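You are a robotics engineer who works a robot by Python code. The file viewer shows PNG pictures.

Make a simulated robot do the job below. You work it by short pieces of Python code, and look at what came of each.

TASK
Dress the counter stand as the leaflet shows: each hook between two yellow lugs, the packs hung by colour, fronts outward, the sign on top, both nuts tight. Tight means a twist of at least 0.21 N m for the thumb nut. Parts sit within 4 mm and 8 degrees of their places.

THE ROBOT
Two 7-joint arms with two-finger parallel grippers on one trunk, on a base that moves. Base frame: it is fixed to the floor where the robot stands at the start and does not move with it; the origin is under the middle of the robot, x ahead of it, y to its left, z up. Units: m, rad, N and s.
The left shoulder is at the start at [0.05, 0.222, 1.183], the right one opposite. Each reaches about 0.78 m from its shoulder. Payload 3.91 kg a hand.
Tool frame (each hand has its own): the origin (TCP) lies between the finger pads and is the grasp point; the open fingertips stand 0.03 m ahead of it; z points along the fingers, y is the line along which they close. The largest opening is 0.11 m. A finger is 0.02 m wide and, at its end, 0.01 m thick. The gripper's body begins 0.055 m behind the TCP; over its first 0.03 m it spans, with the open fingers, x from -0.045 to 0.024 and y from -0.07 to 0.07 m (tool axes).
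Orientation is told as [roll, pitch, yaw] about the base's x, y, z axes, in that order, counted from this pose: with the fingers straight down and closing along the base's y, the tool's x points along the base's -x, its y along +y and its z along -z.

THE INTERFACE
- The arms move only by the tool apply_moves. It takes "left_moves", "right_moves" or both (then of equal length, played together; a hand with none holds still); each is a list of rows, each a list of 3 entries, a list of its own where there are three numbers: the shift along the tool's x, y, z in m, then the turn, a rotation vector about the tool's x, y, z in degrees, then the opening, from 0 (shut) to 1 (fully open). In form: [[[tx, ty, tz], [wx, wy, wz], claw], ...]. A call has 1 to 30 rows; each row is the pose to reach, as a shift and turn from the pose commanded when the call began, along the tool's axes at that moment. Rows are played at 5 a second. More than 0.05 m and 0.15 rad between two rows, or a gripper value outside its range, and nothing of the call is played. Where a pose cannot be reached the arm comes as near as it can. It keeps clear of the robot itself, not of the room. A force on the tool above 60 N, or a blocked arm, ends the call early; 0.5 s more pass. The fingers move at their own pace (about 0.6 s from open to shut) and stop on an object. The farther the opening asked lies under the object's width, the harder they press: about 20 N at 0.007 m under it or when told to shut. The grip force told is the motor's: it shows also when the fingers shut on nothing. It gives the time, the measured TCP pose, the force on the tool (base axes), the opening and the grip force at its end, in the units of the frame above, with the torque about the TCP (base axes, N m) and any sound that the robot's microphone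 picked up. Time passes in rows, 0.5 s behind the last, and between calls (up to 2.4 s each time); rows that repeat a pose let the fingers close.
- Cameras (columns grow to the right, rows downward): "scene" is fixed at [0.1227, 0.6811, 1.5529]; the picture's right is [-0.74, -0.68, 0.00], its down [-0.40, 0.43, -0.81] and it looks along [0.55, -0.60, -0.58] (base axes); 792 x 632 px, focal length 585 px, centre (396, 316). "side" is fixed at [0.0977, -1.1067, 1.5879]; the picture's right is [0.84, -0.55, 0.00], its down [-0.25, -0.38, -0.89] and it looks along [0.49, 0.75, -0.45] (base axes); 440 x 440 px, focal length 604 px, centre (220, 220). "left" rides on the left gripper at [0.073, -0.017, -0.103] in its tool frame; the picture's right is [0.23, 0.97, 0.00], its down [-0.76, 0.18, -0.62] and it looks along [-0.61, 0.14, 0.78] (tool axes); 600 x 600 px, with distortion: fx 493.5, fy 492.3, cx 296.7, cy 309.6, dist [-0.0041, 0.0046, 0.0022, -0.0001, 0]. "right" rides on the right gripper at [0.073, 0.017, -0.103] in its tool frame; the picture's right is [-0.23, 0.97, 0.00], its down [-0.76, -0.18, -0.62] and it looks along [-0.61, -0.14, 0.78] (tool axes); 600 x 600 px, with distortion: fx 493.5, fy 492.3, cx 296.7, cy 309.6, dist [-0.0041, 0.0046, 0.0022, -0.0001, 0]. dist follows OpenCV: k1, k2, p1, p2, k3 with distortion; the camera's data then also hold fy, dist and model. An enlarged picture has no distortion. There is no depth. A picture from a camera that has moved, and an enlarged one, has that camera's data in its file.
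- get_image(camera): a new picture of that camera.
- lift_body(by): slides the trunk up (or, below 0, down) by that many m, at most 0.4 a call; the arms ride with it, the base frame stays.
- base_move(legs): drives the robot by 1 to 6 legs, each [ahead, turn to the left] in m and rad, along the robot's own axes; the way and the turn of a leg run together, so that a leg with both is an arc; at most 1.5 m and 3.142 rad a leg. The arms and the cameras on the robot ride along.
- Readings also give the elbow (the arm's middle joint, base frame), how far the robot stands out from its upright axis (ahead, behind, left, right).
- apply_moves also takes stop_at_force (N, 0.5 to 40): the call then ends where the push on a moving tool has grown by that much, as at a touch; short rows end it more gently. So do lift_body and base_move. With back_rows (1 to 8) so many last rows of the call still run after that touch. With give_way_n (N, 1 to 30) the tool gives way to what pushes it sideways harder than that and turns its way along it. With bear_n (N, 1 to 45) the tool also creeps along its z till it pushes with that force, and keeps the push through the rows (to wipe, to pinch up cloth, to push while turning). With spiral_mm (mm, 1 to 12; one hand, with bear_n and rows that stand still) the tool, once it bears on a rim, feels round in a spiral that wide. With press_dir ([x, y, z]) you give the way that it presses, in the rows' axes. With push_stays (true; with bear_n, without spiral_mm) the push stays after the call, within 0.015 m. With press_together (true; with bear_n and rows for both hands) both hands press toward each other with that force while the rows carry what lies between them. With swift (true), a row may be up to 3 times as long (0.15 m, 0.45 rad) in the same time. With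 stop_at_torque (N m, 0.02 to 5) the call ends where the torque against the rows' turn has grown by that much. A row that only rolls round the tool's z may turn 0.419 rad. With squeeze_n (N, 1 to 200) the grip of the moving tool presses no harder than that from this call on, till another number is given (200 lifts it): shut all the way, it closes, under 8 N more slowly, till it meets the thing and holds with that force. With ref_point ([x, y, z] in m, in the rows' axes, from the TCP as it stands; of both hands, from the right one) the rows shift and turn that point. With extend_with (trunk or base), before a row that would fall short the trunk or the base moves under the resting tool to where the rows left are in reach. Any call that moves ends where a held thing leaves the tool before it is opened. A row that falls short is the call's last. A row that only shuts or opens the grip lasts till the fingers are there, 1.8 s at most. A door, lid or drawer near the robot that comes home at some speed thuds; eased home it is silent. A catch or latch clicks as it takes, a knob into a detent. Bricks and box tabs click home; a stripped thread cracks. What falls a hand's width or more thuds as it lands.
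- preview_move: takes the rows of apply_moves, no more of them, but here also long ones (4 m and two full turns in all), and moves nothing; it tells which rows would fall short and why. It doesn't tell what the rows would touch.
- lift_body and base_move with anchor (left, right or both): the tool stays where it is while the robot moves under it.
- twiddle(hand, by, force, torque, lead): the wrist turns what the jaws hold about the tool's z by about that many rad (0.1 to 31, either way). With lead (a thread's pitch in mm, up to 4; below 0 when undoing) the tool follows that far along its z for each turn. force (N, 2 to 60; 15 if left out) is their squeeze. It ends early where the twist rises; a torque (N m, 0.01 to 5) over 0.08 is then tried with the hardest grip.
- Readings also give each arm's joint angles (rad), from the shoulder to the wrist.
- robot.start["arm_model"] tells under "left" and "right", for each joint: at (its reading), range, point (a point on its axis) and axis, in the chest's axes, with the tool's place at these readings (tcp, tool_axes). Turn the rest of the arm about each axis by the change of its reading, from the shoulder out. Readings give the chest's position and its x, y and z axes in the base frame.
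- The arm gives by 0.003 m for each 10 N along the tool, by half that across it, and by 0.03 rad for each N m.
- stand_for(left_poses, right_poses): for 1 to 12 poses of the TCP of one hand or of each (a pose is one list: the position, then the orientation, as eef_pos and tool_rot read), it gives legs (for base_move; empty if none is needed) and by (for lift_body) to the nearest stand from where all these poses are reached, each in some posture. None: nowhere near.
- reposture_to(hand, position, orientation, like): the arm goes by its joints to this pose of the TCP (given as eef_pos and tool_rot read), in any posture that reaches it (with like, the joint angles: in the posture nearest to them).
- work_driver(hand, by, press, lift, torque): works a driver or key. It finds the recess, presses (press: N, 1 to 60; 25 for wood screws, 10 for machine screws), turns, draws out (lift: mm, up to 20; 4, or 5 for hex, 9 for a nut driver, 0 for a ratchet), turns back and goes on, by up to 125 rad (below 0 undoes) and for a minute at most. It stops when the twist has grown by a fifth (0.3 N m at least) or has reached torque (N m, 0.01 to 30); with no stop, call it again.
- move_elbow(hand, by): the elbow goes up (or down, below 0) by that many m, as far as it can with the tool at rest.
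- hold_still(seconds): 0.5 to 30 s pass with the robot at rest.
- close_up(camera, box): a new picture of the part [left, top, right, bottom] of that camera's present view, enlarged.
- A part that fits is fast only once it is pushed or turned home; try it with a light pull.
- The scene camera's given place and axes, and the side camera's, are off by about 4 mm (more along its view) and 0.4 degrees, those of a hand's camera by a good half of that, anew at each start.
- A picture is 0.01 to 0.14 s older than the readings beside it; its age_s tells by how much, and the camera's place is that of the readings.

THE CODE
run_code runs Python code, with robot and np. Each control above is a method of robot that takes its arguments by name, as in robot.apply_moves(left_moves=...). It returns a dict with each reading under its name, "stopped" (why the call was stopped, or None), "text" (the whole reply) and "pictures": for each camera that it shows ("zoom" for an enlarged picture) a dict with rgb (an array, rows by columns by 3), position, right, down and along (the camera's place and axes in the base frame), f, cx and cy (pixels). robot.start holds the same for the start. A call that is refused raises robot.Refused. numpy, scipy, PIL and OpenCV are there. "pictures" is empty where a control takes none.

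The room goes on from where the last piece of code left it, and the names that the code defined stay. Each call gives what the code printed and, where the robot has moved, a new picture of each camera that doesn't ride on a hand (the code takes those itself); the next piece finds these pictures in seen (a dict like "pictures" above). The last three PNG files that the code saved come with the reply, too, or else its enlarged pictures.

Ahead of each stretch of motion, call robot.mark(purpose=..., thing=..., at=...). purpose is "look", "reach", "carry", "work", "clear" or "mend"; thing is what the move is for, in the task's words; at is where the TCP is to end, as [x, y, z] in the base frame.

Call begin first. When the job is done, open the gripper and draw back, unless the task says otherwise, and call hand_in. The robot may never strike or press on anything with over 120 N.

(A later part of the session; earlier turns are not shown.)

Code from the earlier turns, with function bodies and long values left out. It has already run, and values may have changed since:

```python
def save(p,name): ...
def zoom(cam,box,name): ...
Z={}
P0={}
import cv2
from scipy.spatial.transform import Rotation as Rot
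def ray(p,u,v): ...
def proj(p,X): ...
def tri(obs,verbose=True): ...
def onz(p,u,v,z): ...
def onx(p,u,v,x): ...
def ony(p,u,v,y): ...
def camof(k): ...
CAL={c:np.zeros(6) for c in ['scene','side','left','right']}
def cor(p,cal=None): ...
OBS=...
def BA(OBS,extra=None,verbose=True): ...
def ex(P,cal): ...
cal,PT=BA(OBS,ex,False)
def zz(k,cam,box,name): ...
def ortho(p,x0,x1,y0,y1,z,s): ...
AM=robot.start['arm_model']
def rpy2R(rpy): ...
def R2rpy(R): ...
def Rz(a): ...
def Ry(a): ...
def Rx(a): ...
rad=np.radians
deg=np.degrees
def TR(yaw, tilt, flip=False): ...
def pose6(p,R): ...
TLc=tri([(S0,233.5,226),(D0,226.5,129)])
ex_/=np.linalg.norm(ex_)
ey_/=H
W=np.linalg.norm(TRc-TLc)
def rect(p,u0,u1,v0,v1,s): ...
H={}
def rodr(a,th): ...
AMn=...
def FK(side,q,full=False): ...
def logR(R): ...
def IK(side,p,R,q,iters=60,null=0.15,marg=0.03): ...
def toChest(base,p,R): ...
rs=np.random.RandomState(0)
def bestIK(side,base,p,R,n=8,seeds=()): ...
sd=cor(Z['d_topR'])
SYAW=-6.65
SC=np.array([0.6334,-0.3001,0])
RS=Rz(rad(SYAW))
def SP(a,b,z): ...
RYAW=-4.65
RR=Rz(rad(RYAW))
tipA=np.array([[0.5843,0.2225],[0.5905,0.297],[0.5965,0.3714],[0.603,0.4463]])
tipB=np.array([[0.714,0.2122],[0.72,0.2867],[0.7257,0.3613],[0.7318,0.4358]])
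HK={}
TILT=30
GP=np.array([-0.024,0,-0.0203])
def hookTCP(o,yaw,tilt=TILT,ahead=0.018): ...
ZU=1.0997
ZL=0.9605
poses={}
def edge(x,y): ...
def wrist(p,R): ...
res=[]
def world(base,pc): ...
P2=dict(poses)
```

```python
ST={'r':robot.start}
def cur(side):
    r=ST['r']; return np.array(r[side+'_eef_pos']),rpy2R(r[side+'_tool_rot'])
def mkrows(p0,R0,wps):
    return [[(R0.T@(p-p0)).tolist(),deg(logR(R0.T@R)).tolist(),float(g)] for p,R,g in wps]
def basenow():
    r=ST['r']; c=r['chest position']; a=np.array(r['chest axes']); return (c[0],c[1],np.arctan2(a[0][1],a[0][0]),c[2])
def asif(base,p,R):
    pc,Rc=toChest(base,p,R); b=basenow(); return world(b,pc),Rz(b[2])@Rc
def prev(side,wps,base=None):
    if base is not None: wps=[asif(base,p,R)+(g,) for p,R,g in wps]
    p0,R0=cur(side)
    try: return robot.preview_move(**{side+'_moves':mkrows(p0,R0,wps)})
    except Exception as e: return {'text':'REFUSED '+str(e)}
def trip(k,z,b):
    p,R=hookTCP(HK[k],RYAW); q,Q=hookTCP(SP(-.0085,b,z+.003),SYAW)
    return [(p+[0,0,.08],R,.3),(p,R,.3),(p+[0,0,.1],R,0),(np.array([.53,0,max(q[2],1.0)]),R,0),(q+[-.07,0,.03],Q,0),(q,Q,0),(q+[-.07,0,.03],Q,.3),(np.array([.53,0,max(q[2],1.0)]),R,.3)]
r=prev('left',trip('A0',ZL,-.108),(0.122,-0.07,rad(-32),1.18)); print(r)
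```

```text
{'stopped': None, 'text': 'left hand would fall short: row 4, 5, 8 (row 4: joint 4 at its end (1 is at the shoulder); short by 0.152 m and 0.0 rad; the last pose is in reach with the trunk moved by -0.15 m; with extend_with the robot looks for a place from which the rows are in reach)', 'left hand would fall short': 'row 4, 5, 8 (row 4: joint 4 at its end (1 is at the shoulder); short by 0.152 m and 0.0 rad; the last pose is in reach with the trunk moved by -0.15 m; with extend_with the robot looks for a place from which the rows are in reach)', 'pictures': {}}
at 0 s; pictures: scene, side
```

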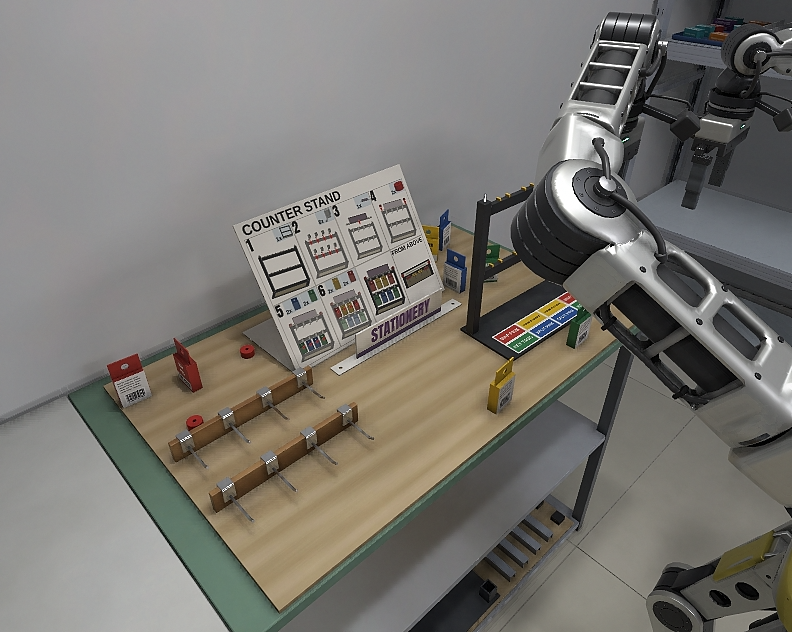

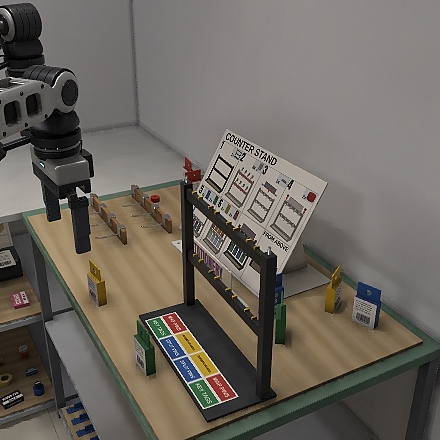

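```python
ZTAB=0.9043
def packfrom(p,uvL,uvR,frontseen):
    # tab top corners (left,right in the picture); yaw = heading one looks along when facing the pack's front
    a=onz(cor(p),*uvL,ZTAB); b=onz(cor(p),*uvR,ZTAB); d=a-b
    yaw=deg(np.arctan2(-d[0],d[1])); 
    if not frontseen: yaw+=180
    return dict(c=(a+b)/2*[1,1,0],yaw=(yaw+180)%360-180,w=np.linalg.norm(d))
PK={}
PK['Y1']=packfrom(Z['s_y'],(152.5,390.5),(235.5,314.5),False)
PK['R1']=packfrom(Z['s_red'],(55,236),(197,182),False)
PK['R2']=packfrom(Z['s_red'],(368,108),(433,168),True)
PK['B1']=packfrom(Z['s_pk'],(232,309),(336,353),False)
PK['B2']=packfrom(Z['d_pk'],(316,149),(395,174),False)
PK['Y2']=packfrom(Z['d_pk'],(227,128),(255,94),False)
PK['G1']=packfrom(Z['d_lab'],(21,96),(55,131),False)
PK['G2']=packfrom(Z['d_pk'],(59,183),(58,227),True)
for k in PK: print(k,PK[k])
print(onz(cor(Z['s_pk']),535,285,ZTAB),onz(cor(Z['s_pk']),456,290,ZTAB))
# obstacles
OB={}
def box(name,c,half,R=np.eye(3)): OB[name]=(np.array(c,float),np.array(half,float),R)
box('table',[0.745,0.0,0.70],[0.305,0.52,0.111],RR)
box('counter',[0.82,0.85,0.5],[0.3,0.33,0.3],RR)
box('wall',[1.19,0,1.0],[0.1,2.0,1.0],RR)
box('plate',SP(-.045,0,.815),[.07,.172,.004],RS)
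for s,n in[(1,'L'),(-1,'R')]:
    box('post'+n,SP(0,s*.16,.96),[.011,.011,.15],RS); box('stud'+n,SP(0,s*.16,1.116),[.003,.003,.008],RS)
box('barU',SP(0,0,ZU-.0105),[.005,.15,.0145],RS); box('barL',SP(0,0,ZL-.0105),[.005,.15,.0145],RS)
box('rackA',(HK['A0']+HK['A3'])/2*[1,1,0]+[.0085,0,.831],[.005,.137,.02],RR); box('rackB',(HK['B0']+HK['B3'])/2*[1,1,0]+[.0085,0,.831],[.005,.137,.02],RR)
nl=np.cross(ex_,ey_); box('leaflet',TLc+ex_*W/2+ey_*H/2,[W/2+.003,H/2,.004],np.stack([ex_,ey_,nl],1))
box('sign',[.7594,-.041,.843],[.002,.12,.03],RR)
def packbox(k): box(k,PK[k]['c']+[0,0,.858],[.01,.026,.0465],Rz(rad(PK[k]['yaw'])))
for k in PK: packbox(k)
def hookbox(k,o,yaw):
    R=Rz(rad(yaw)); box('hk'+k,o+R@[.0085,0,-.015],[.0085,.01,.015],R); box('pr'+k,o+R@[-.0325,0,-.018],[.0325,.002,.005],R)
for k in HK: hookbox(k,HK[k],RYAW)
def sdf(P,ob):
    c,h,R=ob; d=np.abs((P-c)@R)-h
    return np.linalg.norm(np.maximum(d,0),axis=1)+np.minimum(d.max(1),0)
def grid(x,y,z): return np.stack(np.meshgrid(x,y,z,indexing='ij'),-1).reshape(-1,3)
LS=np.linspace
def handpts(side,g):
    w=g*.11/2; parts={}
    F=[]
    for s in(1,-1):
        F.append(grid(LS(-.01,.01,3),s*np.array([w,w+.01]),LS(.03,.0,4)))
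        F.append(grid(LS(-.011,.011,3),s*np.array([w,w+.016]),LS(-.005,-.055,6)))
    parts['finger']=(np.vstack(F),0)
    parts['body']=(np.vstack([grid(LS(-.045,.024,5),LS(-.07,.07,9),[-.055,-.07,-.085]),grid(LS(-.045,.03,5),LS(-.05,.05,5),[-.10])]),0)
    parts['flange']=(grid([0],[0],LS(-.12,-.16,3)),.047)
    parts['wrist']=(np.array([[0,0,-.19]]),.058)
    sy=-1 if side=='left' else 1
    parts['cam']=(np.array([[.081,sy*.019,-.113],[.06,sy*.012,-.12]]),.027)
    return parts
def clear(side,wps,skip=(),held=None,base=None,q0=None,show=6,skipheld=()):
    out={}
    def upd(key,d,i):
        if key not in out or d<out[key][0]: out[key]=(d,i)
    q=q0; Q=[]
    for i,(p,R,g) in enumerate(wps):
        parts={k:(P@R.T+p,r) for k,(P,r) in handpts(side,g).items()}
        if held is not None: parts['held']=(held@R.T+p,0)
        if base is not None:
            pc,Rc=toChest(base,p,R); q,e,m=IK(side,pc,Rc,q,iters=14,null=0.05); Q.append((q,e,m))
            pts=world(base,FK(side,q,True)[2]); parts['upper']=(LS(pts[1],pts[3],6),.062); parts['fore']=(LS(pts[3],pts[5],8),.055)
        for k,(P,r) in parts.items():
            for n,ob in OB.items():
                if n in skip or (k=='held' and n in skipheld): continue
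                upd((k,n),sdf(P,ob).min()-r,i)
    L=sorted(out.items(),key=lambda x:x[1][0])[:show]
    print('  clear:',', '.join('%s-%s %.0f@%d'%(k[0],k[1],1000*v[0],v[1]) for k,v in L))
    if Q:
        i=int(np.argmin([x[2] for x in Q])); print('  ik err %.4f margin %.2f@%d'%(max(x[1] for x in Q),Q[i][2],i),Q[i][0].round(2),'end',Q[-1][0].round(2)); return Q[-1][0]
def path(start,wps,v=0.042,w=0.125,blend=0.05,acc=0.45,endslow=0.0):
    """start=(p,R,g); wps=[(p,R,g[,blend])]; returns rows (p,R,g) on a path with rounded corners, eased at both ends"""
    W_=[tuple(start)]+[tuple(x) for x in wps]
    def mix(a,b,t): return (a[0]+(b[0]-a[0])*t,a[1]@cv2.Rodrigues(logR(a[1].T@b[1])*t)[0],a[2]+(b[2]-a[2])*t)
    def dist(a,b): return max(np.linalg.norm(a[0]-b[0])/v,np.linalg.norm(logR(a[1].T@b[1]))/w,abs(a[2]-b[2])/0.4,1e-9)
    n=len(W_); Ls=[dist(W_[i],W_[i+1]) for i in range(n-1)]
    bl=[0]+[min((W_[i][3] if len(W_[i])>3 else blend)/v,Ls[i-1]*(0.5 if i>1 else 0.6),Ls[i]*(0.5 if i<n-2 else 0.6)) for i in range(1,n-1)]+[0]
    D=[W_[0][:3]]
    for i in range(n-1):
        t0=bl[i]/Ls[i]; t1=1-bl[i+1]/Ls[i]
        for t in LS(t0,t1,int(Ls[i]*4)+3)[1:]: D.append(mix(W_[i],W_[i+1],t))
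        if i<n-2 and bl[i+1]>0:
            a=mix(W_[i],W_[i+1],t1); c=mix(W_[i+1],W_[i+2],bl[i+1]/Ls[i+1]); b=W_[i+1]
            for t in LS(0,1,13)[1:]: D.append(mix(mix(a,b,t),mix(b,c,t),t))
    s=np.r_[0,np.cumsum([dist(D[i],D[i+1]) for i in range(len(D)-1)])]; T=s[-1]
    ss=LS(0,T,600); mid=(ss[1:]+ss[:-1])/2
    vel=np.minimum(1,np.minimum(np.sqrt(2*acc*mid),np.sqrt(2*acc*(1-endslow)*(T-mid))))
    tt=np.r_[0,np.cumsum(np.diff(ss)/vel)]; N=max(1,int(np.ceil(tt[-1]-1e-6)))
    out=[]
    for k in range(1,N+1):
        x=np.interp(tt[-1]*k/N,tt,ss); j=min(np.searchsorted(s,x,'right')-1,len(D)-2)
        out.append(mix(D[j],D[j+1],(x-s[j])/max(s[j+1]-s[j],1e-12)))
    out[-1]=W_[-1][:3]
    return out
```

```text
Y1 {'c': array([ 0.4916, -0.0069,  0.    ]), 'yaw': np.float64(-178.5911180008061), 'w': np.float64(0.05196556167181686)}
R1 {'c': array([0.9857, 0.4246, 0.    ]), 'yaw': np.float64(169.56439835550225), 'w': np.float64(0.05102522444390697)}
R2 {'c': array([0.9489, 0.3342, 0.    ]), 'yaw': np.float64(-93.58498536540246), 'w': np.float64(0.05109792891711135)}
B1 {'c': array([ 0.7871, -0.2577,  0.    ]), 'yaw': np.float64(89.72267026762455), 'w': np.float64(0.05091445607186844)}
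B2 {'c': array([ 0.9319, -0.3977,  0.    ]), 'yaw': np.float64(-156.9927495905), 'w': np.float64(0.050255976940445556)}
Y2 {'c': array([ 0.9148, -0.3162,  0.    ]), 'yaw': np.float64(-64.65398881582485), 'w': np.float64(0.04769874374302209)}
G1 {'c': array([ 0.4794, -0.2633,  0.    ]), 'yaw': np.float64(-178.2448581729451), 'w': np.float64(0.04451681850527585)}
G2 {'c': array([ 0.7527, -0.3343,  0.    ]), 'yaw': np.float64(-39.41070935699287), 'w': np.float64(0.045780290197317317)}
[ 0.7355 -0.3546  0.9043] [ 0.7564 -0.33    0.9043]
Traceback (most recent call last):
  File "code24", line 30, in <module>
    nl=np.cross(ex_,ey_); box('leaflet',TLc+ex_*W/2+ey_*H/2,[W/2+.003,H/2,.004],np.stack([ex_,ey_,nl],1))
                                                    ~~~^~
TypeError: unsupported operand type(s) for *: 'float' and 'dict'
at 0 s; pictures: none, as the robot has not moved
```

```python
LW,LH=0.42,0.301
nl=np.cross(ex_,ey_); box('leaflet',TLc+ex_*LW/2+ey_*LH/2,[LW/2+.003,LH/2,.004],np.stack([ex_,ey_,nl],1))
box('sign',[.7594,-.041,.843],[.002,.12,.03],RR)
def packbox(k): box(k,PK[k]['c']+[0,0,.858],[.01,.026,.0465],Rz(rad(PK[k]['yaw'])))
for k in PK: packbox(k)
def hookbox(k,o,yaw):
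    R=Rz(rad(yaw)); box('hk'+k,o+R@[.0085,0,-.015],[.0085,.01,.015],R); box('pr'+k,o+R@[-.0325,0,-.018],[.0325,.002,.005],R)
for k in HK: hookbox(k,HK[k],RYAW)
def sdf(P,ob):
    c,h,R=ob; d=np.abs((P-c)@R)-h
    return np.linalg.norm(np.maximum(d,0),axis=1)+np.minimum(d.max(1),0)
def grid(x,y,z): return np.stack(np.meshgrid(x,y,z,indexing='ij'),-1).reshape(-1,3).astype(float)
LS=np.linspace
def handpts(side,g):
    w=g*.11/2; parts={}
    F=[]
    for s in(1,-1):
        F.append(grid(LS(-.01,.01,3),s*np.array([w,w+.01]),LS(.03,.0,4)))
        F.append(grid(LS(-.011,.011,3),s*np.array([w,w+.016]),LS(-.005,-.055,6)))
    parts['finger']=(np.vstack(F),0)
    parts['body']=(np.vstack([grid(LS(-.045,.024,5),LS(-.07,.07,9),[-.055,-.07,-.085]),grid(LS(-.045,.03,5),LS(-.05,.05,5),[-.10])]),0)
    parts['flange']=(grid([0],[0],LS(-.12,-.16,3)),.047)
    parts['wrist']=(np.array([[0,0,-.19]]),.058)
    sy=-1 if side=='left' else 1
    parts['cam']=(np.array([[.081,sy*.019,-.113],[.06,sy*.012,-.12]]),.027)
    return parts
def clear(side,wps,skip=(),held=None,base=None,q0=None,show=6,skipheld=()):
    out={}
    def upd(key,d,i):
        if key not in out or d<out[key][0]: out[key]=(d,i)
    q=q0; Q=[]
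    for i,(p,R,g) in enumerate(wps):
        parts={k:(P@R.T+p,r) for k,(P,r) in handpts(side,g).items()}
        if held is not None: parts['held']=(held@R.T+p,0)
        if base is not None:
            pc,Rc=toChest(base,p,R); q,e,m=IK(side,pc,Rc,q,iters=14,null=0.05); Q.append((q,e,m))
            pts=world(base,FK(side,q,True)[2]); parts['upper']=(LS(pts[1],pts[3],6),.062); parts['fore']=(LS(pts[3],pts[5],8),.055)
        for k,(P,r) in parts.items():
            for n,ob in OB.items():
                if n in skip or (k=='held' and n in skipheld): continue
                upd((k,n),sdf(P,ob).min()-r,i)
    L=sorted(out.items(),key=lambda x:x[1][0])[:show]
    print('  n=%d clear:'%len(wps),', '.join('%s-%s %.0f@%d'%(k[0],k[1],1000*v[0],v[1]) for k,v in L))
    if Q:
        i=int(np.argmin([x[2] for x in Q])); print('  ik err %.4f margin %.2f@%d'%(max(x[1] for x in Q),Q[i][2],i),Q[i][0].round(2),'end',Q[-1][0].round(2)); return Q[-1][0]
def path(start,wps,v=0.042,w=0.125,blend=0.05,acc=0.45,endslow=0.0):
    """start=(p,R,g); wps=[(p,R,g[,blend])]; returns rows (p,R,g) on a path with rounded corners, eased at both ends"""
    W_=[tuple(start)]+[tuple(x) for x in wps]
    def mix(a,b,t): return (a[0]+(b[0]-a[0])*t,a[1]@cv2.Rodrigues(logR(a[1].T@b[1])*t)[0],a[2]+(b[2]-a[2])*t)
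    def dist(a,b): return max(np.linalg.norm(a[0]-b[0])/v,np.linalg.norm(logR(a[1].T@b[1]))/w,abs(a[2]-b[2])/0.4,1e-9)
    n=len(W_); Ls=[dist(W_[i],W_[i+1]) for i in range(n-1)]
    bl=[0]+[min((W_[i][3] if len(W_[i])>3 else blend)/v,Ls[i-1]*(0.5 if i>1 else 0.6),Ls[i]*(0.5 if i<n-2 else 0.6)) for i in range(1,n-1)]+[0]
    D=[W_[0][:3]]
    for i in range(n-1):
        t0=bl[i]/Ls[i]; t1=1-bl[i+1]/Ls[i]
        for t in LS(t0,t1,int(Ls[i]*4)+3)[1:]: D.append(mix(W_[i],W_[i+1],t))
        if i<n-2 and bl[i+1]>0:
            a=mix(W_[i],W_[i+1],t1); c=mix(W_[i+1],W_[i+2],bl[i+1]/Ls[i+1]); b=W_[i+1]
            for t in LS(0,1,13)[1:]: D.append(mix(mix(a,b,t),mix(b,c,t),t))
    s=np.r_[0,np.cumsum([dist(D[i],D[i+1]) for i in range(len(D)-1)])]; T=s[-1]
    ss=LS(0,T,600); mid=(ss[1:]+ss[:-1])/2
    vel=np.minimum(1,np.minimum(np.sqrt(2*acc*mid),np.sqrt(2*acc*(1-endslow)*(T-mid))))
    tt=np.r_[0,np.cumsum(np.diff(ss)/vel)]; N=max(1,int(np.ceil(tt[-1]-1e-6)))
    out=[]
    for k in range(1,N+1):
        x=np.interp(tt[-1]*k/N,tt,ss); j=min(np.searchsorted(s,x,'right')-1,len(D)-2)
        out.append(mix(D[j],D[j+1],(x-s[j])/max(s[j+1]-s[j],1e-12)))
    out[-1]=W_[-1][:3]
    return out
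V=lambda *a: np.array(a,float)
hookP=np.vstack([grid([0,.017],[-.01,0,.01],[0,-.015]),grid([0,.003],[-.01,.01],[-.03]),grid(LS(-.065,0,6),[0],[-.022])])
_p,_R=hookTCP(np.zeros(3),0); HELDHK=(hookP-_p)@_R
def carry_wps(k,z,b):
    p,R=hookTCP(HK[k],RYAW); q,Q=hookTCP(SP(-.0085-.035,b,z+.003+.02),SYAW)
    zm=q[2]-.02 if z>1 else q[2]-.03
    w=[(p+[0,0,.075],R,0,.035),(V(.66,.09,zm if z<1 else 1.03),R,0,.1),(V(.565,-.08,q[2]-.005),Q,0,.06)]
    return (p,R,0),w+[(q,Q,0)]
base=(0.11,-0.04,rad(-40),1.182)
q=AMn['left']['q0']
p0=world(base,FK('left',q)[0]);R0_=Rz(base[2])@FK('left',q)[1]
p,R=hookTCP(HK['A0'],RYAW)
first=path((p0,R0_,1),[(V(.56,-.08,1.08),TR(-15,20),.6,.1),(V(.66,.09,.97),R,.3,.1),(p-R[:,2]*.04+[0,0,.02],R,.25)])
q=clear('left',first,base=base,q0=q); print(prev('left',first[1::2],base)['text'])
for k,z,b in [('A0',ZL,-.108),('A3',ZL,.108),('B0',ZU,-.108),('B3',ZU,.108)]:
    s,w=carry_wps(k,z,b); rows=path(s,w); print(k)
    qq=clear('left',path(first[-1],[(s[0]+[0,0,.06],s[1],.2),s]),base=base,q0=q,show=0)
    clear('left',rows,held=HELDHK,base=base,q0=qq,skip=['hk'+k,'pr'+k],skipheld=['rackA','rackB'])
    print(prev('left',first[3::4]+[s]+rows[1::2],base)['text'])
```

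```text
n=19 clear: finger-prA0 34@18, finger-hkA0 41@17, finger-rackA 46@17, body-postL 57@9, finger-hkA1 58@18, finger-prA1 59@18
  ik err 0.0000 margin 0.13@10 [ 1.95  1.47 -1.86  2.39 -1.89  1.55 -1.72] end [ 1.37  2.27 -1.98  2.31 -2.38  0.73 -2.11]
every row is in reach
A0
  n=4 clear: 
  ik err 0.0000 margin 0.22@0 [ 1.34  2.24 -1.94  2.29 -2.36  0.72 -2.1 ] end [ 1.4   2.09 -2.16  2.15 -2.59  0.64 -1.89]
  n=19 clear: finger-rackA 13@0, finger-table 18@0, held-barL 22@18, held-table 24@0, held-postL 29@11, held-postR 35@18
  ik err 0.0000 margin 0.09@8 [ 1.26  1.35 -1.47  2.42 -2.29  1.55 -1.45] end [ 1.58  0.01 -1.72  1.15 -2.02  1.53 -1.37]
every row is in reach
A3
  n=9 clear: 
  ik err 0.0000 margin 0.22@0 [ 1.32  2.28 -1.95  2.29 -2.36  0.68 -2.12] end [ 0.15  1.92 -1.78  1.46 -1.87 -0.5  -2.18]
  n=19 clear: finger-rackA 13@0, finger-table 18@0, held-barL 22@18, held-postL 22@16, held-table 24@0, finger-hkA2 47@3
  ik err 0.0000 margin 0.09@13 [ 0.95  1.37 -1.14  2.42 -2.31  1.57 -1.51] end [ 1.3   0.73 -1.4   2.08 -2.26  1.81 -1.32]
every row is in reach
B0
  n=7 clear: 
  ik err 0.0000 margin 0.23@0 [ 1.34  2.23 -1.95  2.29 -2.36  0.72 -2.09] end [ 1.12  1.73 -1.79  1.71 -2.17  0.54 -2.1 ]
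  n=21 clear: finger-rackB 13@0, finger-table 18@0, held-barU 22@20, held-table 24@0, held-postL 29@13, held-leaflet 30@0
  ik err 0.0012 margin 0.03@11 [ 1.5   1.09 -1.12  2.35 -1.86  1.98 -1.46] end [ 1.88 -0.01 -1.71  1.1  -1.76  1.64 -1.49]
every row is in reach
B3
  n=10 clear: 
  ik err 0.1735 margin 0.03@5 [ 1.39  2.09 -1.89  1.52 -1.45  0.58 -2.97] end [ 2.29  2.04 -2.34  0.97 -1.56  0.82 -2.97]
  n=20 clear: finger-rackB 13@0, finger-table 18@0, held-barU 22@19, held-postL 22@17, held-table 24@0, held-studL 30@17
  ik err 0.1671 margin 0.03@0 [ 2.24  2.04 -2.29  1.   -1.57  0.84 -2.97] end [ 1.83  0.73 -1.52  2.03 -1.8   1.84 -1.33]
every row is in reach
at 0 s; pictures: scene, side
```

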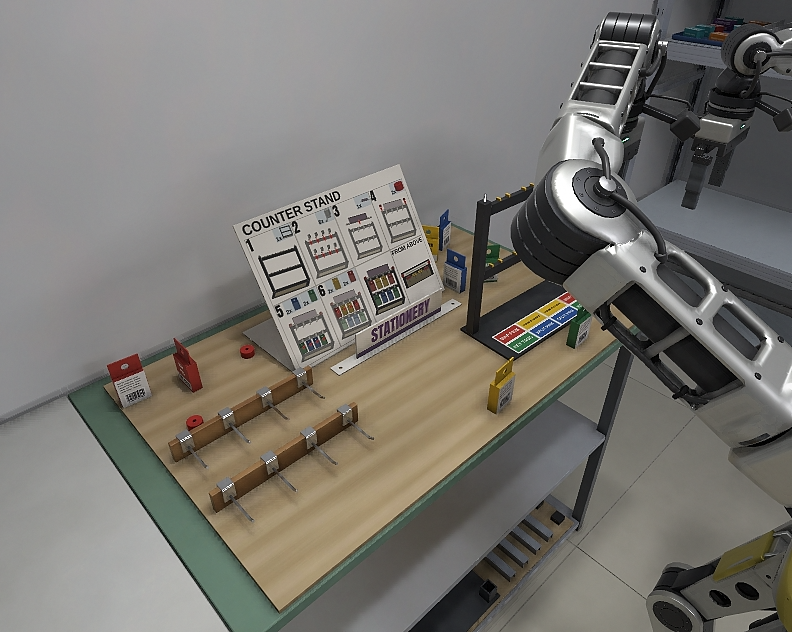

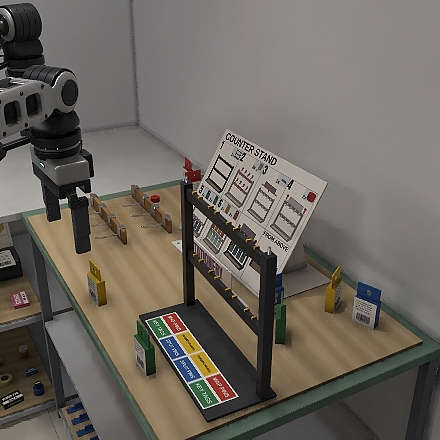

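```python
CMD={}
def status(r,side=None):
    s=''
    for sd in ([side] if side else ['left','right']):
        if sd+'_eef_pos' in r:
            s+='%s p%s rpy%s F%s T%s w%.4f g%.1f q%s el%s\n'%(sd,r[sd+'_eef_pos'],np.round(deg(r[sd+'_tool_rot']),2).tolist(),r[sd+'_ft_force'],r[sd+'_wrist_torque'],r[sd+'_gripper_width'],r[sd+'_gripper_force'],np.round(r[sd+'_joint angles'],2).tolist(),r[sd+'_elbow'])
    known=set(robot.start.keys())
    ex={k:v for k,v in r.items() if k not in known}
    print(s+'t%s stop=%s base%s chestz %s %s'%(r.get('clock'),r['stopped'],r.get('robot x, y, heading'),r['chest position'][2],ex if ex else ''))
def upd(r):
    if 'left_eef_pos' in r: ST['r']=r
def drive(legs,**k):
    r=robot.base_move(legs=[[float(a),float(b)] for a,b in legs],**k); upd(r); CMD.clear(); status(r); print(r['stands out']); return r
GR={'left':1.0,'right':1.0}
def now(side):
    p,R=CMD[side] if side in CMD else cur(side)
    return (p,R,GR[side])
def go(side,rows,quiet=False,**k):
    for i in range(0,len(rows),30):
        part=rows[i:i+30]; p0,R0_,_=now(side)
        r=robot.apply_moves(**{side+'_moves':mkrows(p0,R0_,part)},**k); upd(r)
        GR[side]=part[-1][2]
        p,R=cur(side); dp=p-part[-1][0]; dr=logR(R@part[-1][1].T)
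        if r['stopped'] or 'bear_n' in k or np.linalg.norm(dp)>.01: CMD.pop(side,None)
        else: CMD[side]=part[-1][:2]
        if not quiet or r['stopped']: status(r,side); print('   off mm',(dp*1000).round(1),'deg',deg(dr).round(2))
        if r['stopped']: print(r['text']); break
    return r
def mark(purpose,thing,at): robot.mark(purpose=purpose,thing=thing,at=[round(float(x),4) for x in at])
def pic(k,cam,name=None):
    p=robot.get_image(camera=cam)['pictures'][cam]; p['cam']=cam; Z[k]=p
    if name: save(p,name)
    return p
mark('reach','hook',hookTCP(HK['A0'],RYAW)[0])
r=drive([[0.12,-0.702]]); print(r['text'])
pic('l_1','left','left.png');
```

```text
left p[0.4154, -0.3038, 1.2282] rpy[-0.11, -0.06, -39.42] F[-0.7, -0.5, -0.1] T[0.0, -0.01, 0.0] w0.1096 g0.1 q[2.06, 0.16, -1.43, 1.34, -1.13, 1.87, -1.85] el[0.503, -0.0456, 1.3256]
right p[0.1789, -0.4991, 1.1848] rpy[0.0, -0.11, -39.53] F[-0.2, 1.2, 0.5] T[0.01, -0.04, 0.01] w0.1099 g0.0 q[-0.16, 2.22, 0.48, 1.94, -0.89, 1.57, -2.56] el[-0.1022, -0.4518, 1.3615]
t2.5 stop=None base[0.1103, -0.0389, -0.691] chestz 1.1825 
[0.449, 0.293, 0.311, 0.53]
clock: 2.5
left_eef_pos: [0.4154, -0.3038, 1.2282]
left_tool_rot: [-0.002, -0.001, -0.688]
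left_ft_force: [-0.7, -0.5, -0.1]
left_wrist_torque: [0.0, -0.01, 0.0]
left_gripper_width: 0.1096
left_gripper_force: 0.1
left_joint angles: [2.061, 0.155, -1.433, 1.342, -1.127, 1.868, -1.852]
left_elbow: [0.503, -0.0456, 1.3256]
right_eef_pos: [0.1789, -0.4991, 1.1848]
right_tool_rot: [0.0, -0.002, -0.69]
right_ft_force: [-0.2, 1.2, 0.5]
right_wrist_torque: [0.01, -0.04, 0.01]
right_gripper_width: 0.1099
right_gripper_force: 0.0
right_joint angles: [-0.162, 2.215, 0.483, 1.937, -0.887, 1.567, -2.562]
right_elbow: [-0.1022, -0.4518, 1.3615]
trunk travel left (down, up): [-0.425, 0.057]
robot x, y, heading: [0.1103, -0.0389, -0.691]
stands out: [0.449, 0.293, 0.311, 0.53]
chest position: [0.1085, -0.0389, 1.1825]
chest axes: [[0.7714, -0.6364, -0.0001], [0.6364, 0.7714, 0.0001], [0.0001, -0.0001, 1.0]]
at 2 s; pictures: scene, side, left.png
```

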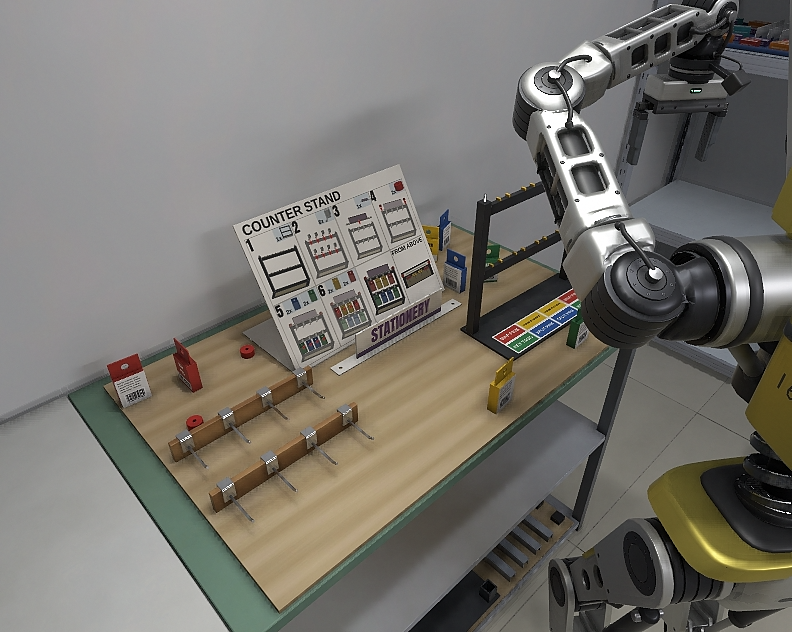

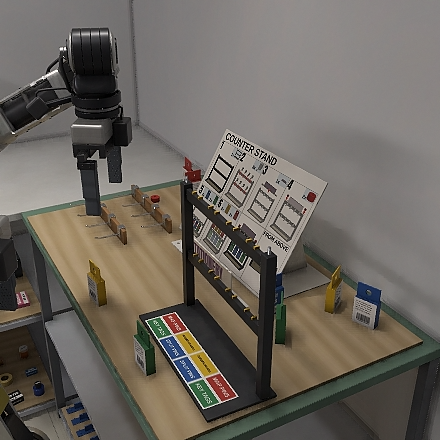

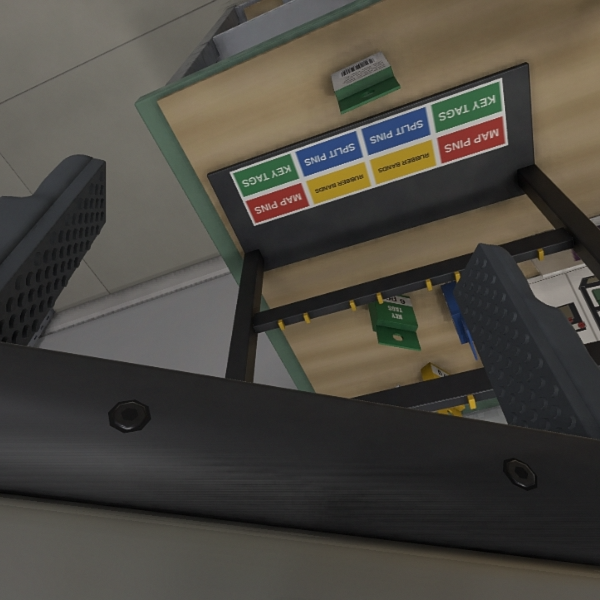

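```python
zz('l_1lab','left',[220,40,530,240],'z1.png')
zz('l_1lug','left',[265,230,475,420],'z2.png')
zz('s_1','scene',[470,175,580,290],'z3.png')
for n in ['labFL','labBL','labFR','labBR','labC','labL']: print(n,proj(cor(Z['l_1lab']),PT[n]))
for b in [.121,.095,.049,.023,-.023,-.049,-.095,-.121]: print(b,proj(cor(Z['l_1lug']),SP(0,b,.9643)),proj(cor(Z['s_1']),SP(0,b,.9643)),proj(cor(Z['s_1']),SP(0,b,1.1035)))
```

```text
labFL [544.0992 152.0778]
labBL [555.5641 282.8822]
labFR [ 17.0248 336.1126]
labBR [ 63.3298 440.3361]
labC [281.1849 308.4368]
labL [413.4947 265.2404]
0.121 [785.447  104.2302] [208.7652 489.8211] [249.4624 128.1757]
0.095 [697.5212 127.9119] [256.5617 465.7097] [300.3224 106.9067]
0.049 [547.1405 168.415 ] [338.3809 424.4352] [387.1714  70.5875]
0.023 [464.9395 190.5547] [383.1433 401.8543] [434.5716  50.7654]
-0.023 [324.1938 228.4627] [459.8494 363.1591] [515.6109  16.8758]
-0.049 [247.1762 249.2064] [501.8578 341.9676] [559.8926  -1.6423]
-0.095 [115.1683 284.761 ] [573.9156 305.6173] [635.6863 -33.3382]
-0.121 [ 42.8587 304.2367] [613.4165 285.6907] [677.1475 -50.6767]
at 2 s; pictures: z1.png, z2.png, z3.png
```

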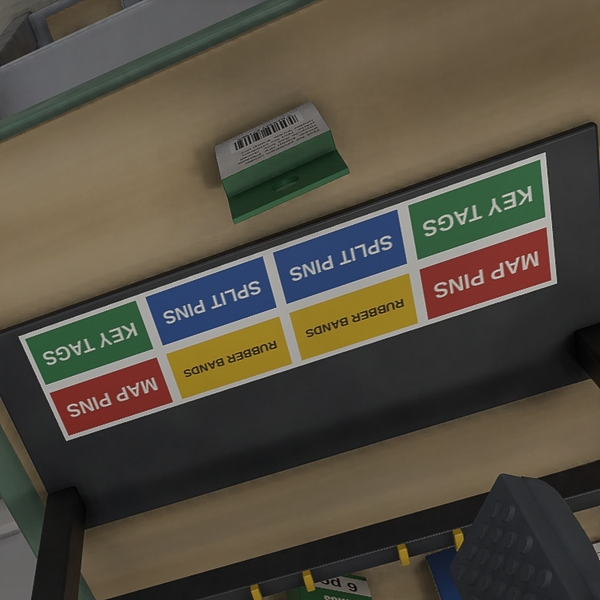

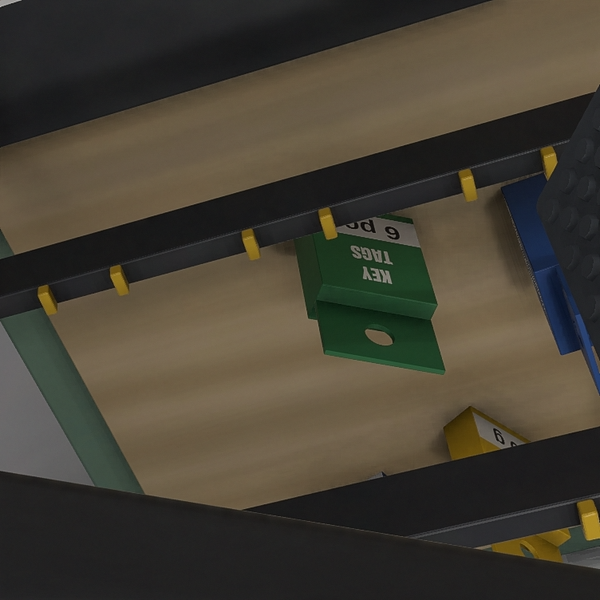

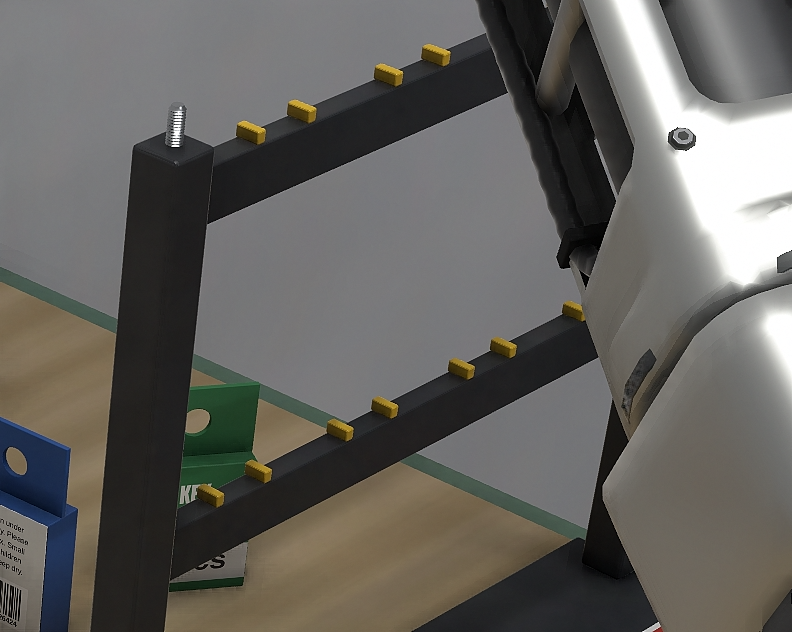

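```python
for n,uv in dict(labFL=(545,152),labBL=(556,282),labFR=(19,336),labBR=(66,441)).items(): OBS[n].append(('l_1lab',)+uv)
OBS['lugL2'].append(('l_1lug',550,164))
OBS['lugL3']=[('l_1lug',469,187),('s_1',385,403),('d_low',156,157)]
OBS['lugL4']=[('l_1lug',328,226),('s_1',461,364),('d_low',210,215)]
OBS['lugL5']=[('l_1lug',252,247),('s_1',504,343),('d_low',242,250)]
OBS['lugL6']=[('l_1lug',121,283),('d_low',302,314)]
OBS['lugL7']=[('l_1lug',48,303),('d_low',338,353)]
OBS['g2TabR']=[('l_1lug',324,352),('s_1',260,384)]
OBS['g1TabR']=[('l_1lab',234,221),('d_lab',55,131),('r_lab',297,234)][::2]
OBS['A0root']=[('s_A0',307,333),('d_A0',277,128),('l_A0',264,391)]
OBS['A0topFP']=[('s_A0',238,255),('d_A0',261,37),('l_A0',342,485)]
cal,PT=BA(OBS,ex,False); CAL.update(cal)
for c in CAL: print(c,CAL[c][:3]*1000,deg(CAL[c][3:]))
for n in PT:
    if n[:3] in('lug','stu','tip','A0r','A0t'): print(n,PT[n],(RS.T@(PT[n]-SC)*1000).round(1) if n[:3] in('lug','stu') else '')
PK['G1']=packfrom(Z['l_1lab'],(349,172),(234,221),False); PK['G2']=packfrom(Z['l_1lug'],(444,372),(324,352),True); print(PK['G1'],PK['G2']); packbox('G1');packbox('G2')
def qnow(side): return np.array(ST['r'][side+'_joint angles'])
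p,R=hookTCP(HK['A0'],RYAW)
first=path(now('left'),[(V(.555,-.08,1.09),TR(-15,20),.6,.1),(V(.66,.08,.97),R,.3,.1),(p-R[:,2]*.04+[0,0,.005],R,.25)])
clear('left',first,base=basenow(),q0=qnow('left')); print(prev('left',first)['text'])
```

```text
scene [ 1.2397  1.168  -1.8356] [0.04   0.3368 0.1046]
side [-2.3128 -2.1772  3.5941] [-0.1283  0.1983  0.1203]
left [-0.4134  1.3189  1.4395] [ 0.2423  0.2225 -0.1966]
right [-1.7641  0.3304  3.312 ] [-0.0372 -0.0303  0.0208]
studLtip [ 0.6526 -0.1416  1.1232] [   0.7  159.7 1123.2]
lugU0 [ 0.6476 -0.1798  1.1034] [   0.2  121.1 1103.4]
lugU1 [ 0.6449 -0.2058  1.1032] [   0.5   95.  1103.2]
lugU2 [ 0.6394 -0.2513  1.1033] [   0.3   49.2 1103.3]
lugU3 [ 0.6369 -0.2766  1.1032] [   0.8   23.8 1103.2]
lugL0 [ 0.6472 -0.1799  0.9639] [ -0.2 121.  963.9]
lugL1 [ 0.6441 -0.2053  0.9642] [ -0.3  95.4 964.2]
lugL2 [ 0.6387 -0.251   0.9638] [ -0.4  49.4 963.8]
tipA0 [0.5856 0.2219 0.8379] 
tipB0 [0.7151 0.2117 0.8378] 
tipB1 [0.7211 0.2863 0.8379] 
tipB2 [0.7267 0.3608 0.8379] 
tipB3 [0.7334 0.4354 0.8379] 
lugL3 [ 0.6358 -0.2766  0.964 ] [ -0.4  23.6 964. ]
lugL4 [ 0.6307 -0.3222  0.964 ] [ -0.1 -22.3 964. ]
lugL5 [ 0.6276 -0.348   0.964 ] [ -0.2 -48.2 964. ]
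lugL6 [ 0.623  -0.3932  0.9634] [  0.4 -93.6 963.4]
lugL7 [ 0.62   -0.4192  0.9633] [   0.5 -119.9  963.3]
A0root [0.6485 0.217  0.8323] 
A0topFP [0.6499 0.2267 0.853 ] 
{'c': array([ 0.4789, -0.2668,  0.    ]), 'yaw': np.float64(176.9155870045032), 'w': np.float64(0.0511974200693188)} {'c': array([ 0.7525, -0.3338,  0.    ]), 'yaw': np.float64(-38.307486850629346), 'w': np.float64(0.05172203738173182)}
  n=19 clear: finger-prA0 21@18, finger-hkA0 31@17, finger-rackA 36@17, finger-table 47@18, finger-prA1 52@18, finger-hkA1 52@18
  ik err 0.0000 margin 0.14@10 [ 1.94  1.47 -1.86  2.38 -1.91  1.54 -1.73] end [ 1.37  2.21 -2.03  2.28 -2.46  0.71 -2.03]
every row is in reach
at 2 s; pictures: scene, side
```

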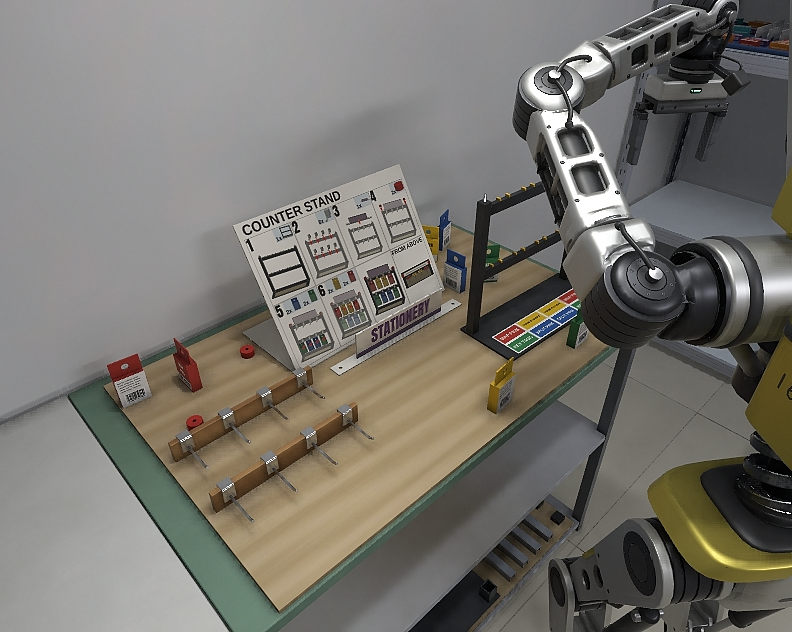

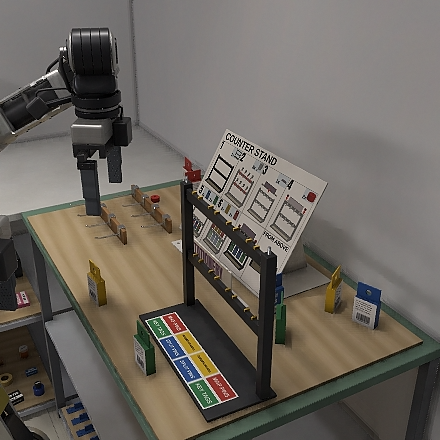

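```python
mark('reach','hook',hookTCP(HK['A0'],RYAW)[0])
r=go('left',first)
pic('l_2','left','left.png')
zz('l_2z','left',[170,60,410,300],'z1.png')
for k in ['tipA0','A0root','A0topFP']: print(k,proj(cor(Z['l_2z']),PT[k]),proj(cor(Z['l_2']),PT[k]))
```

```text
left p[0.5968, 0.222, 0.8891] rpy[0.06, -29.62, -4.76] F[-0.1, 0.2, -0.4] T[0.01, -0.01, 0.01] w0.0281 g0.1 q[1.67, 2.33, -2.13, 2.28, -2.36, 0.87, -2.29] el[0.2906, 0.3946, 1.1502]
t6.9 stop=None base[0.1105, -0.039, -0.691] chestz 1.1808 {"left joints allow a turn about the tool's z of": [1.571, -5.585]}
   off mm [1.2 0.4 0.6] deg [ 0.08  0.37 -0.08]
tipA0 [368.9384 102.064 ] [317.7621 100.6613]
A0root [279.438  370.9012] [281.7844 208.13  ]
A0topFP [324.1112 498.3173] [299.7639 259.2118]
at 7 s; pictures: scene, side, left.png, z1.png
```

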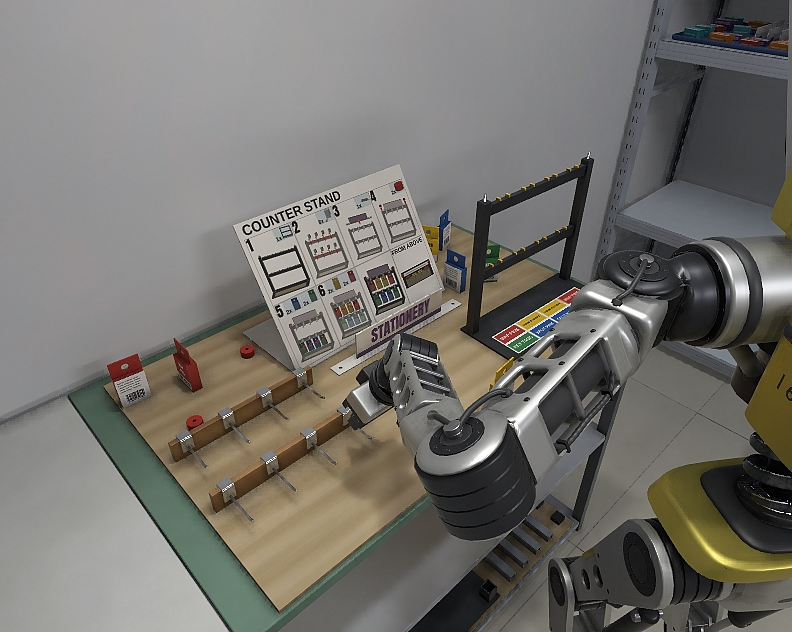

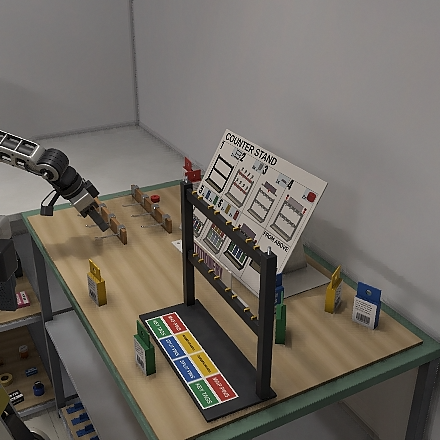

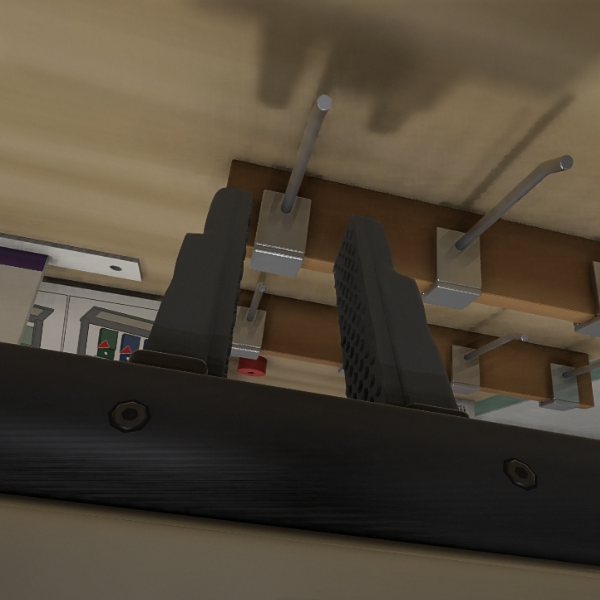

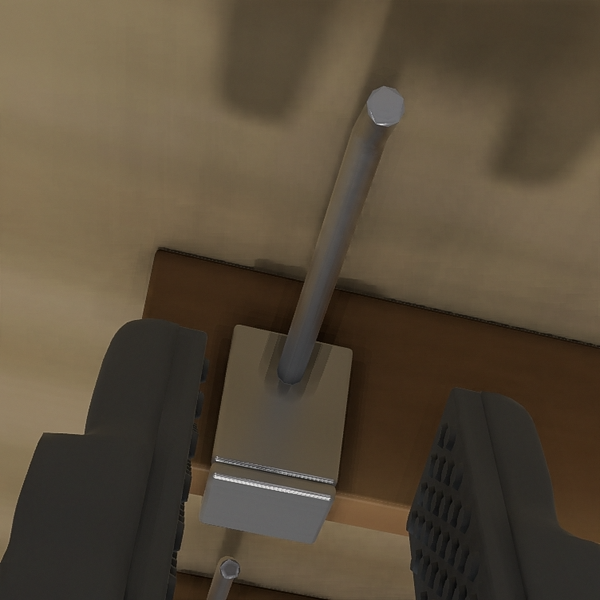

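```python
def intool(p,side,r=None):
    r=r or ST['r']; t=np.array(r[side+'_eef_pos']); R=rpy2R(r[side+'_tool_rot'])
    q=dict(p); q['position']=R.T@(np.array(p['position'])-t)
    for k in['right','down','along']: q[k]=R.T@np.array(p[k])
    return q
a=intool(Z['l_2'],'left'); b=intool(P0['left'],'left',robot.start); c=intool(P0['right'],'right',robot.start)
for x in(a,b,c): print(x['position'],x['right'],x['down'],x['along'])
zz('l_2f','left',[180,160,420,400],'z1.png')
zz('s_2U','scene',[520,140,610,215],'z2.png')
zz('s_2L','scene',[510,210,600,285],'z3.png');
```

```text
[ 0.0734 -0.016  -0.1033] [ 0.2256  0.9742 -0.0007] [-0.7611  0.1758 -0.6243] [-0.6081  0.1414  0.7812]
[ 0.0744 -0.0176 -0.1031] [0.2284 0.9736 0.0004] [-0.7616  0.1789 -0.6227] [-0.6064  0.142   0.7824]
[ 0.0744  0.0175 -0.1024] [-0.2258  0.9742  0.0005] [-0.7624 -0.1764 -0.6226] [-0.6064 -0.1409  0.7825]
at 7 s; pictures: z1.png, z2.png, z3.png
```

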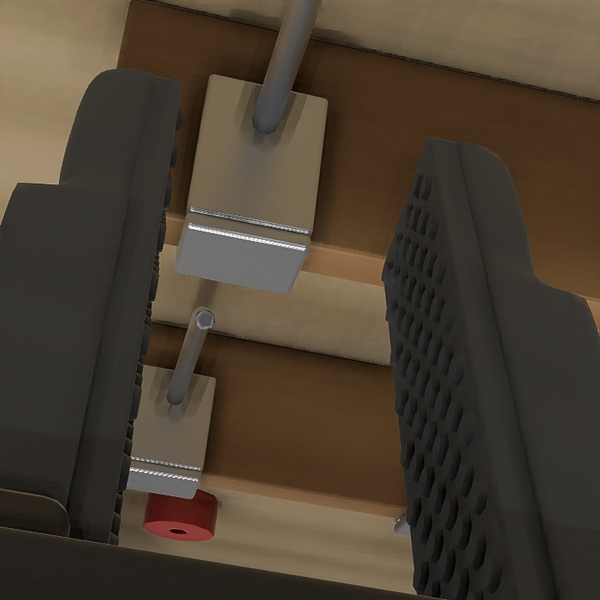

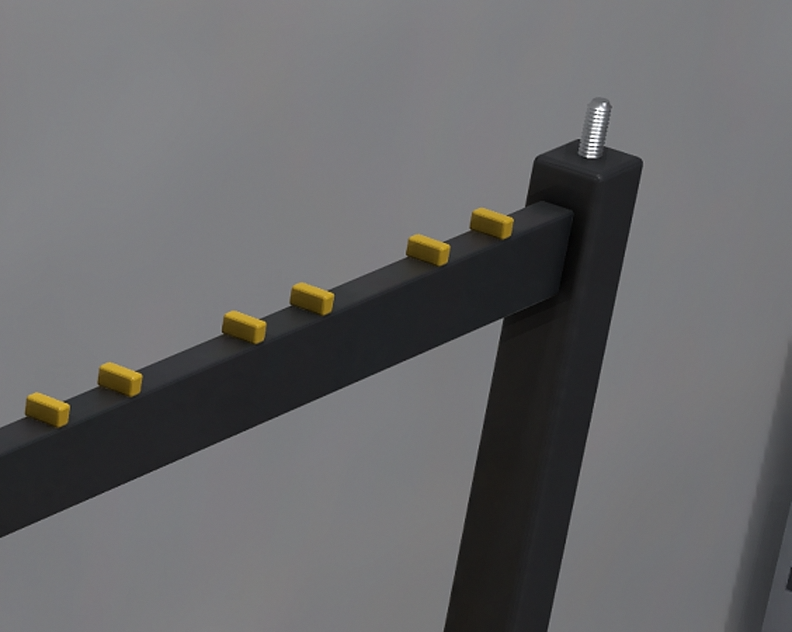

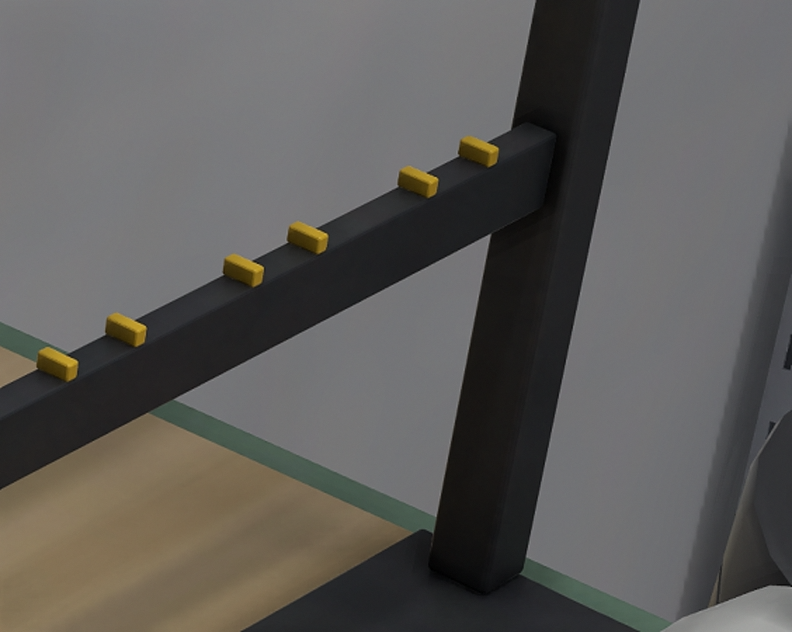

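```python
def nomcam(p,side):
    q=dict(p); s=-1 if side=='left' else 1
    al=V(-.6068,-s*.1412,.7822); rt=V(-s*.2266,.974,0); al/=np.linalg.norm(al); rt-=al*(rt@al); rt/=np.linalg.norm(rt)
    q.update(position=V(.0737,s*.0171,-.1029),right=rt,along=al,down=np.cross(al,rt)); return q
zz('l_2sa','left',[80,365,180,465],'z1.png'); zz('l_2sb','left',[470,423,570,523],'z2.png')
r=robot.get_image(camera='left'); print(r.keys(), r['pictures']['left']['position'],Z['l_2']['position'],Z['l_2f']['position'])
```

```text
dict_keys(['stopped', 'text', 'taken', 'pictures']) [0.481  0.2155 0.9426] [0.481  0.2155 0.9426] [0.481  0.2155 0.9426]
at 7 s; pictures: z1.png, z2.png
```

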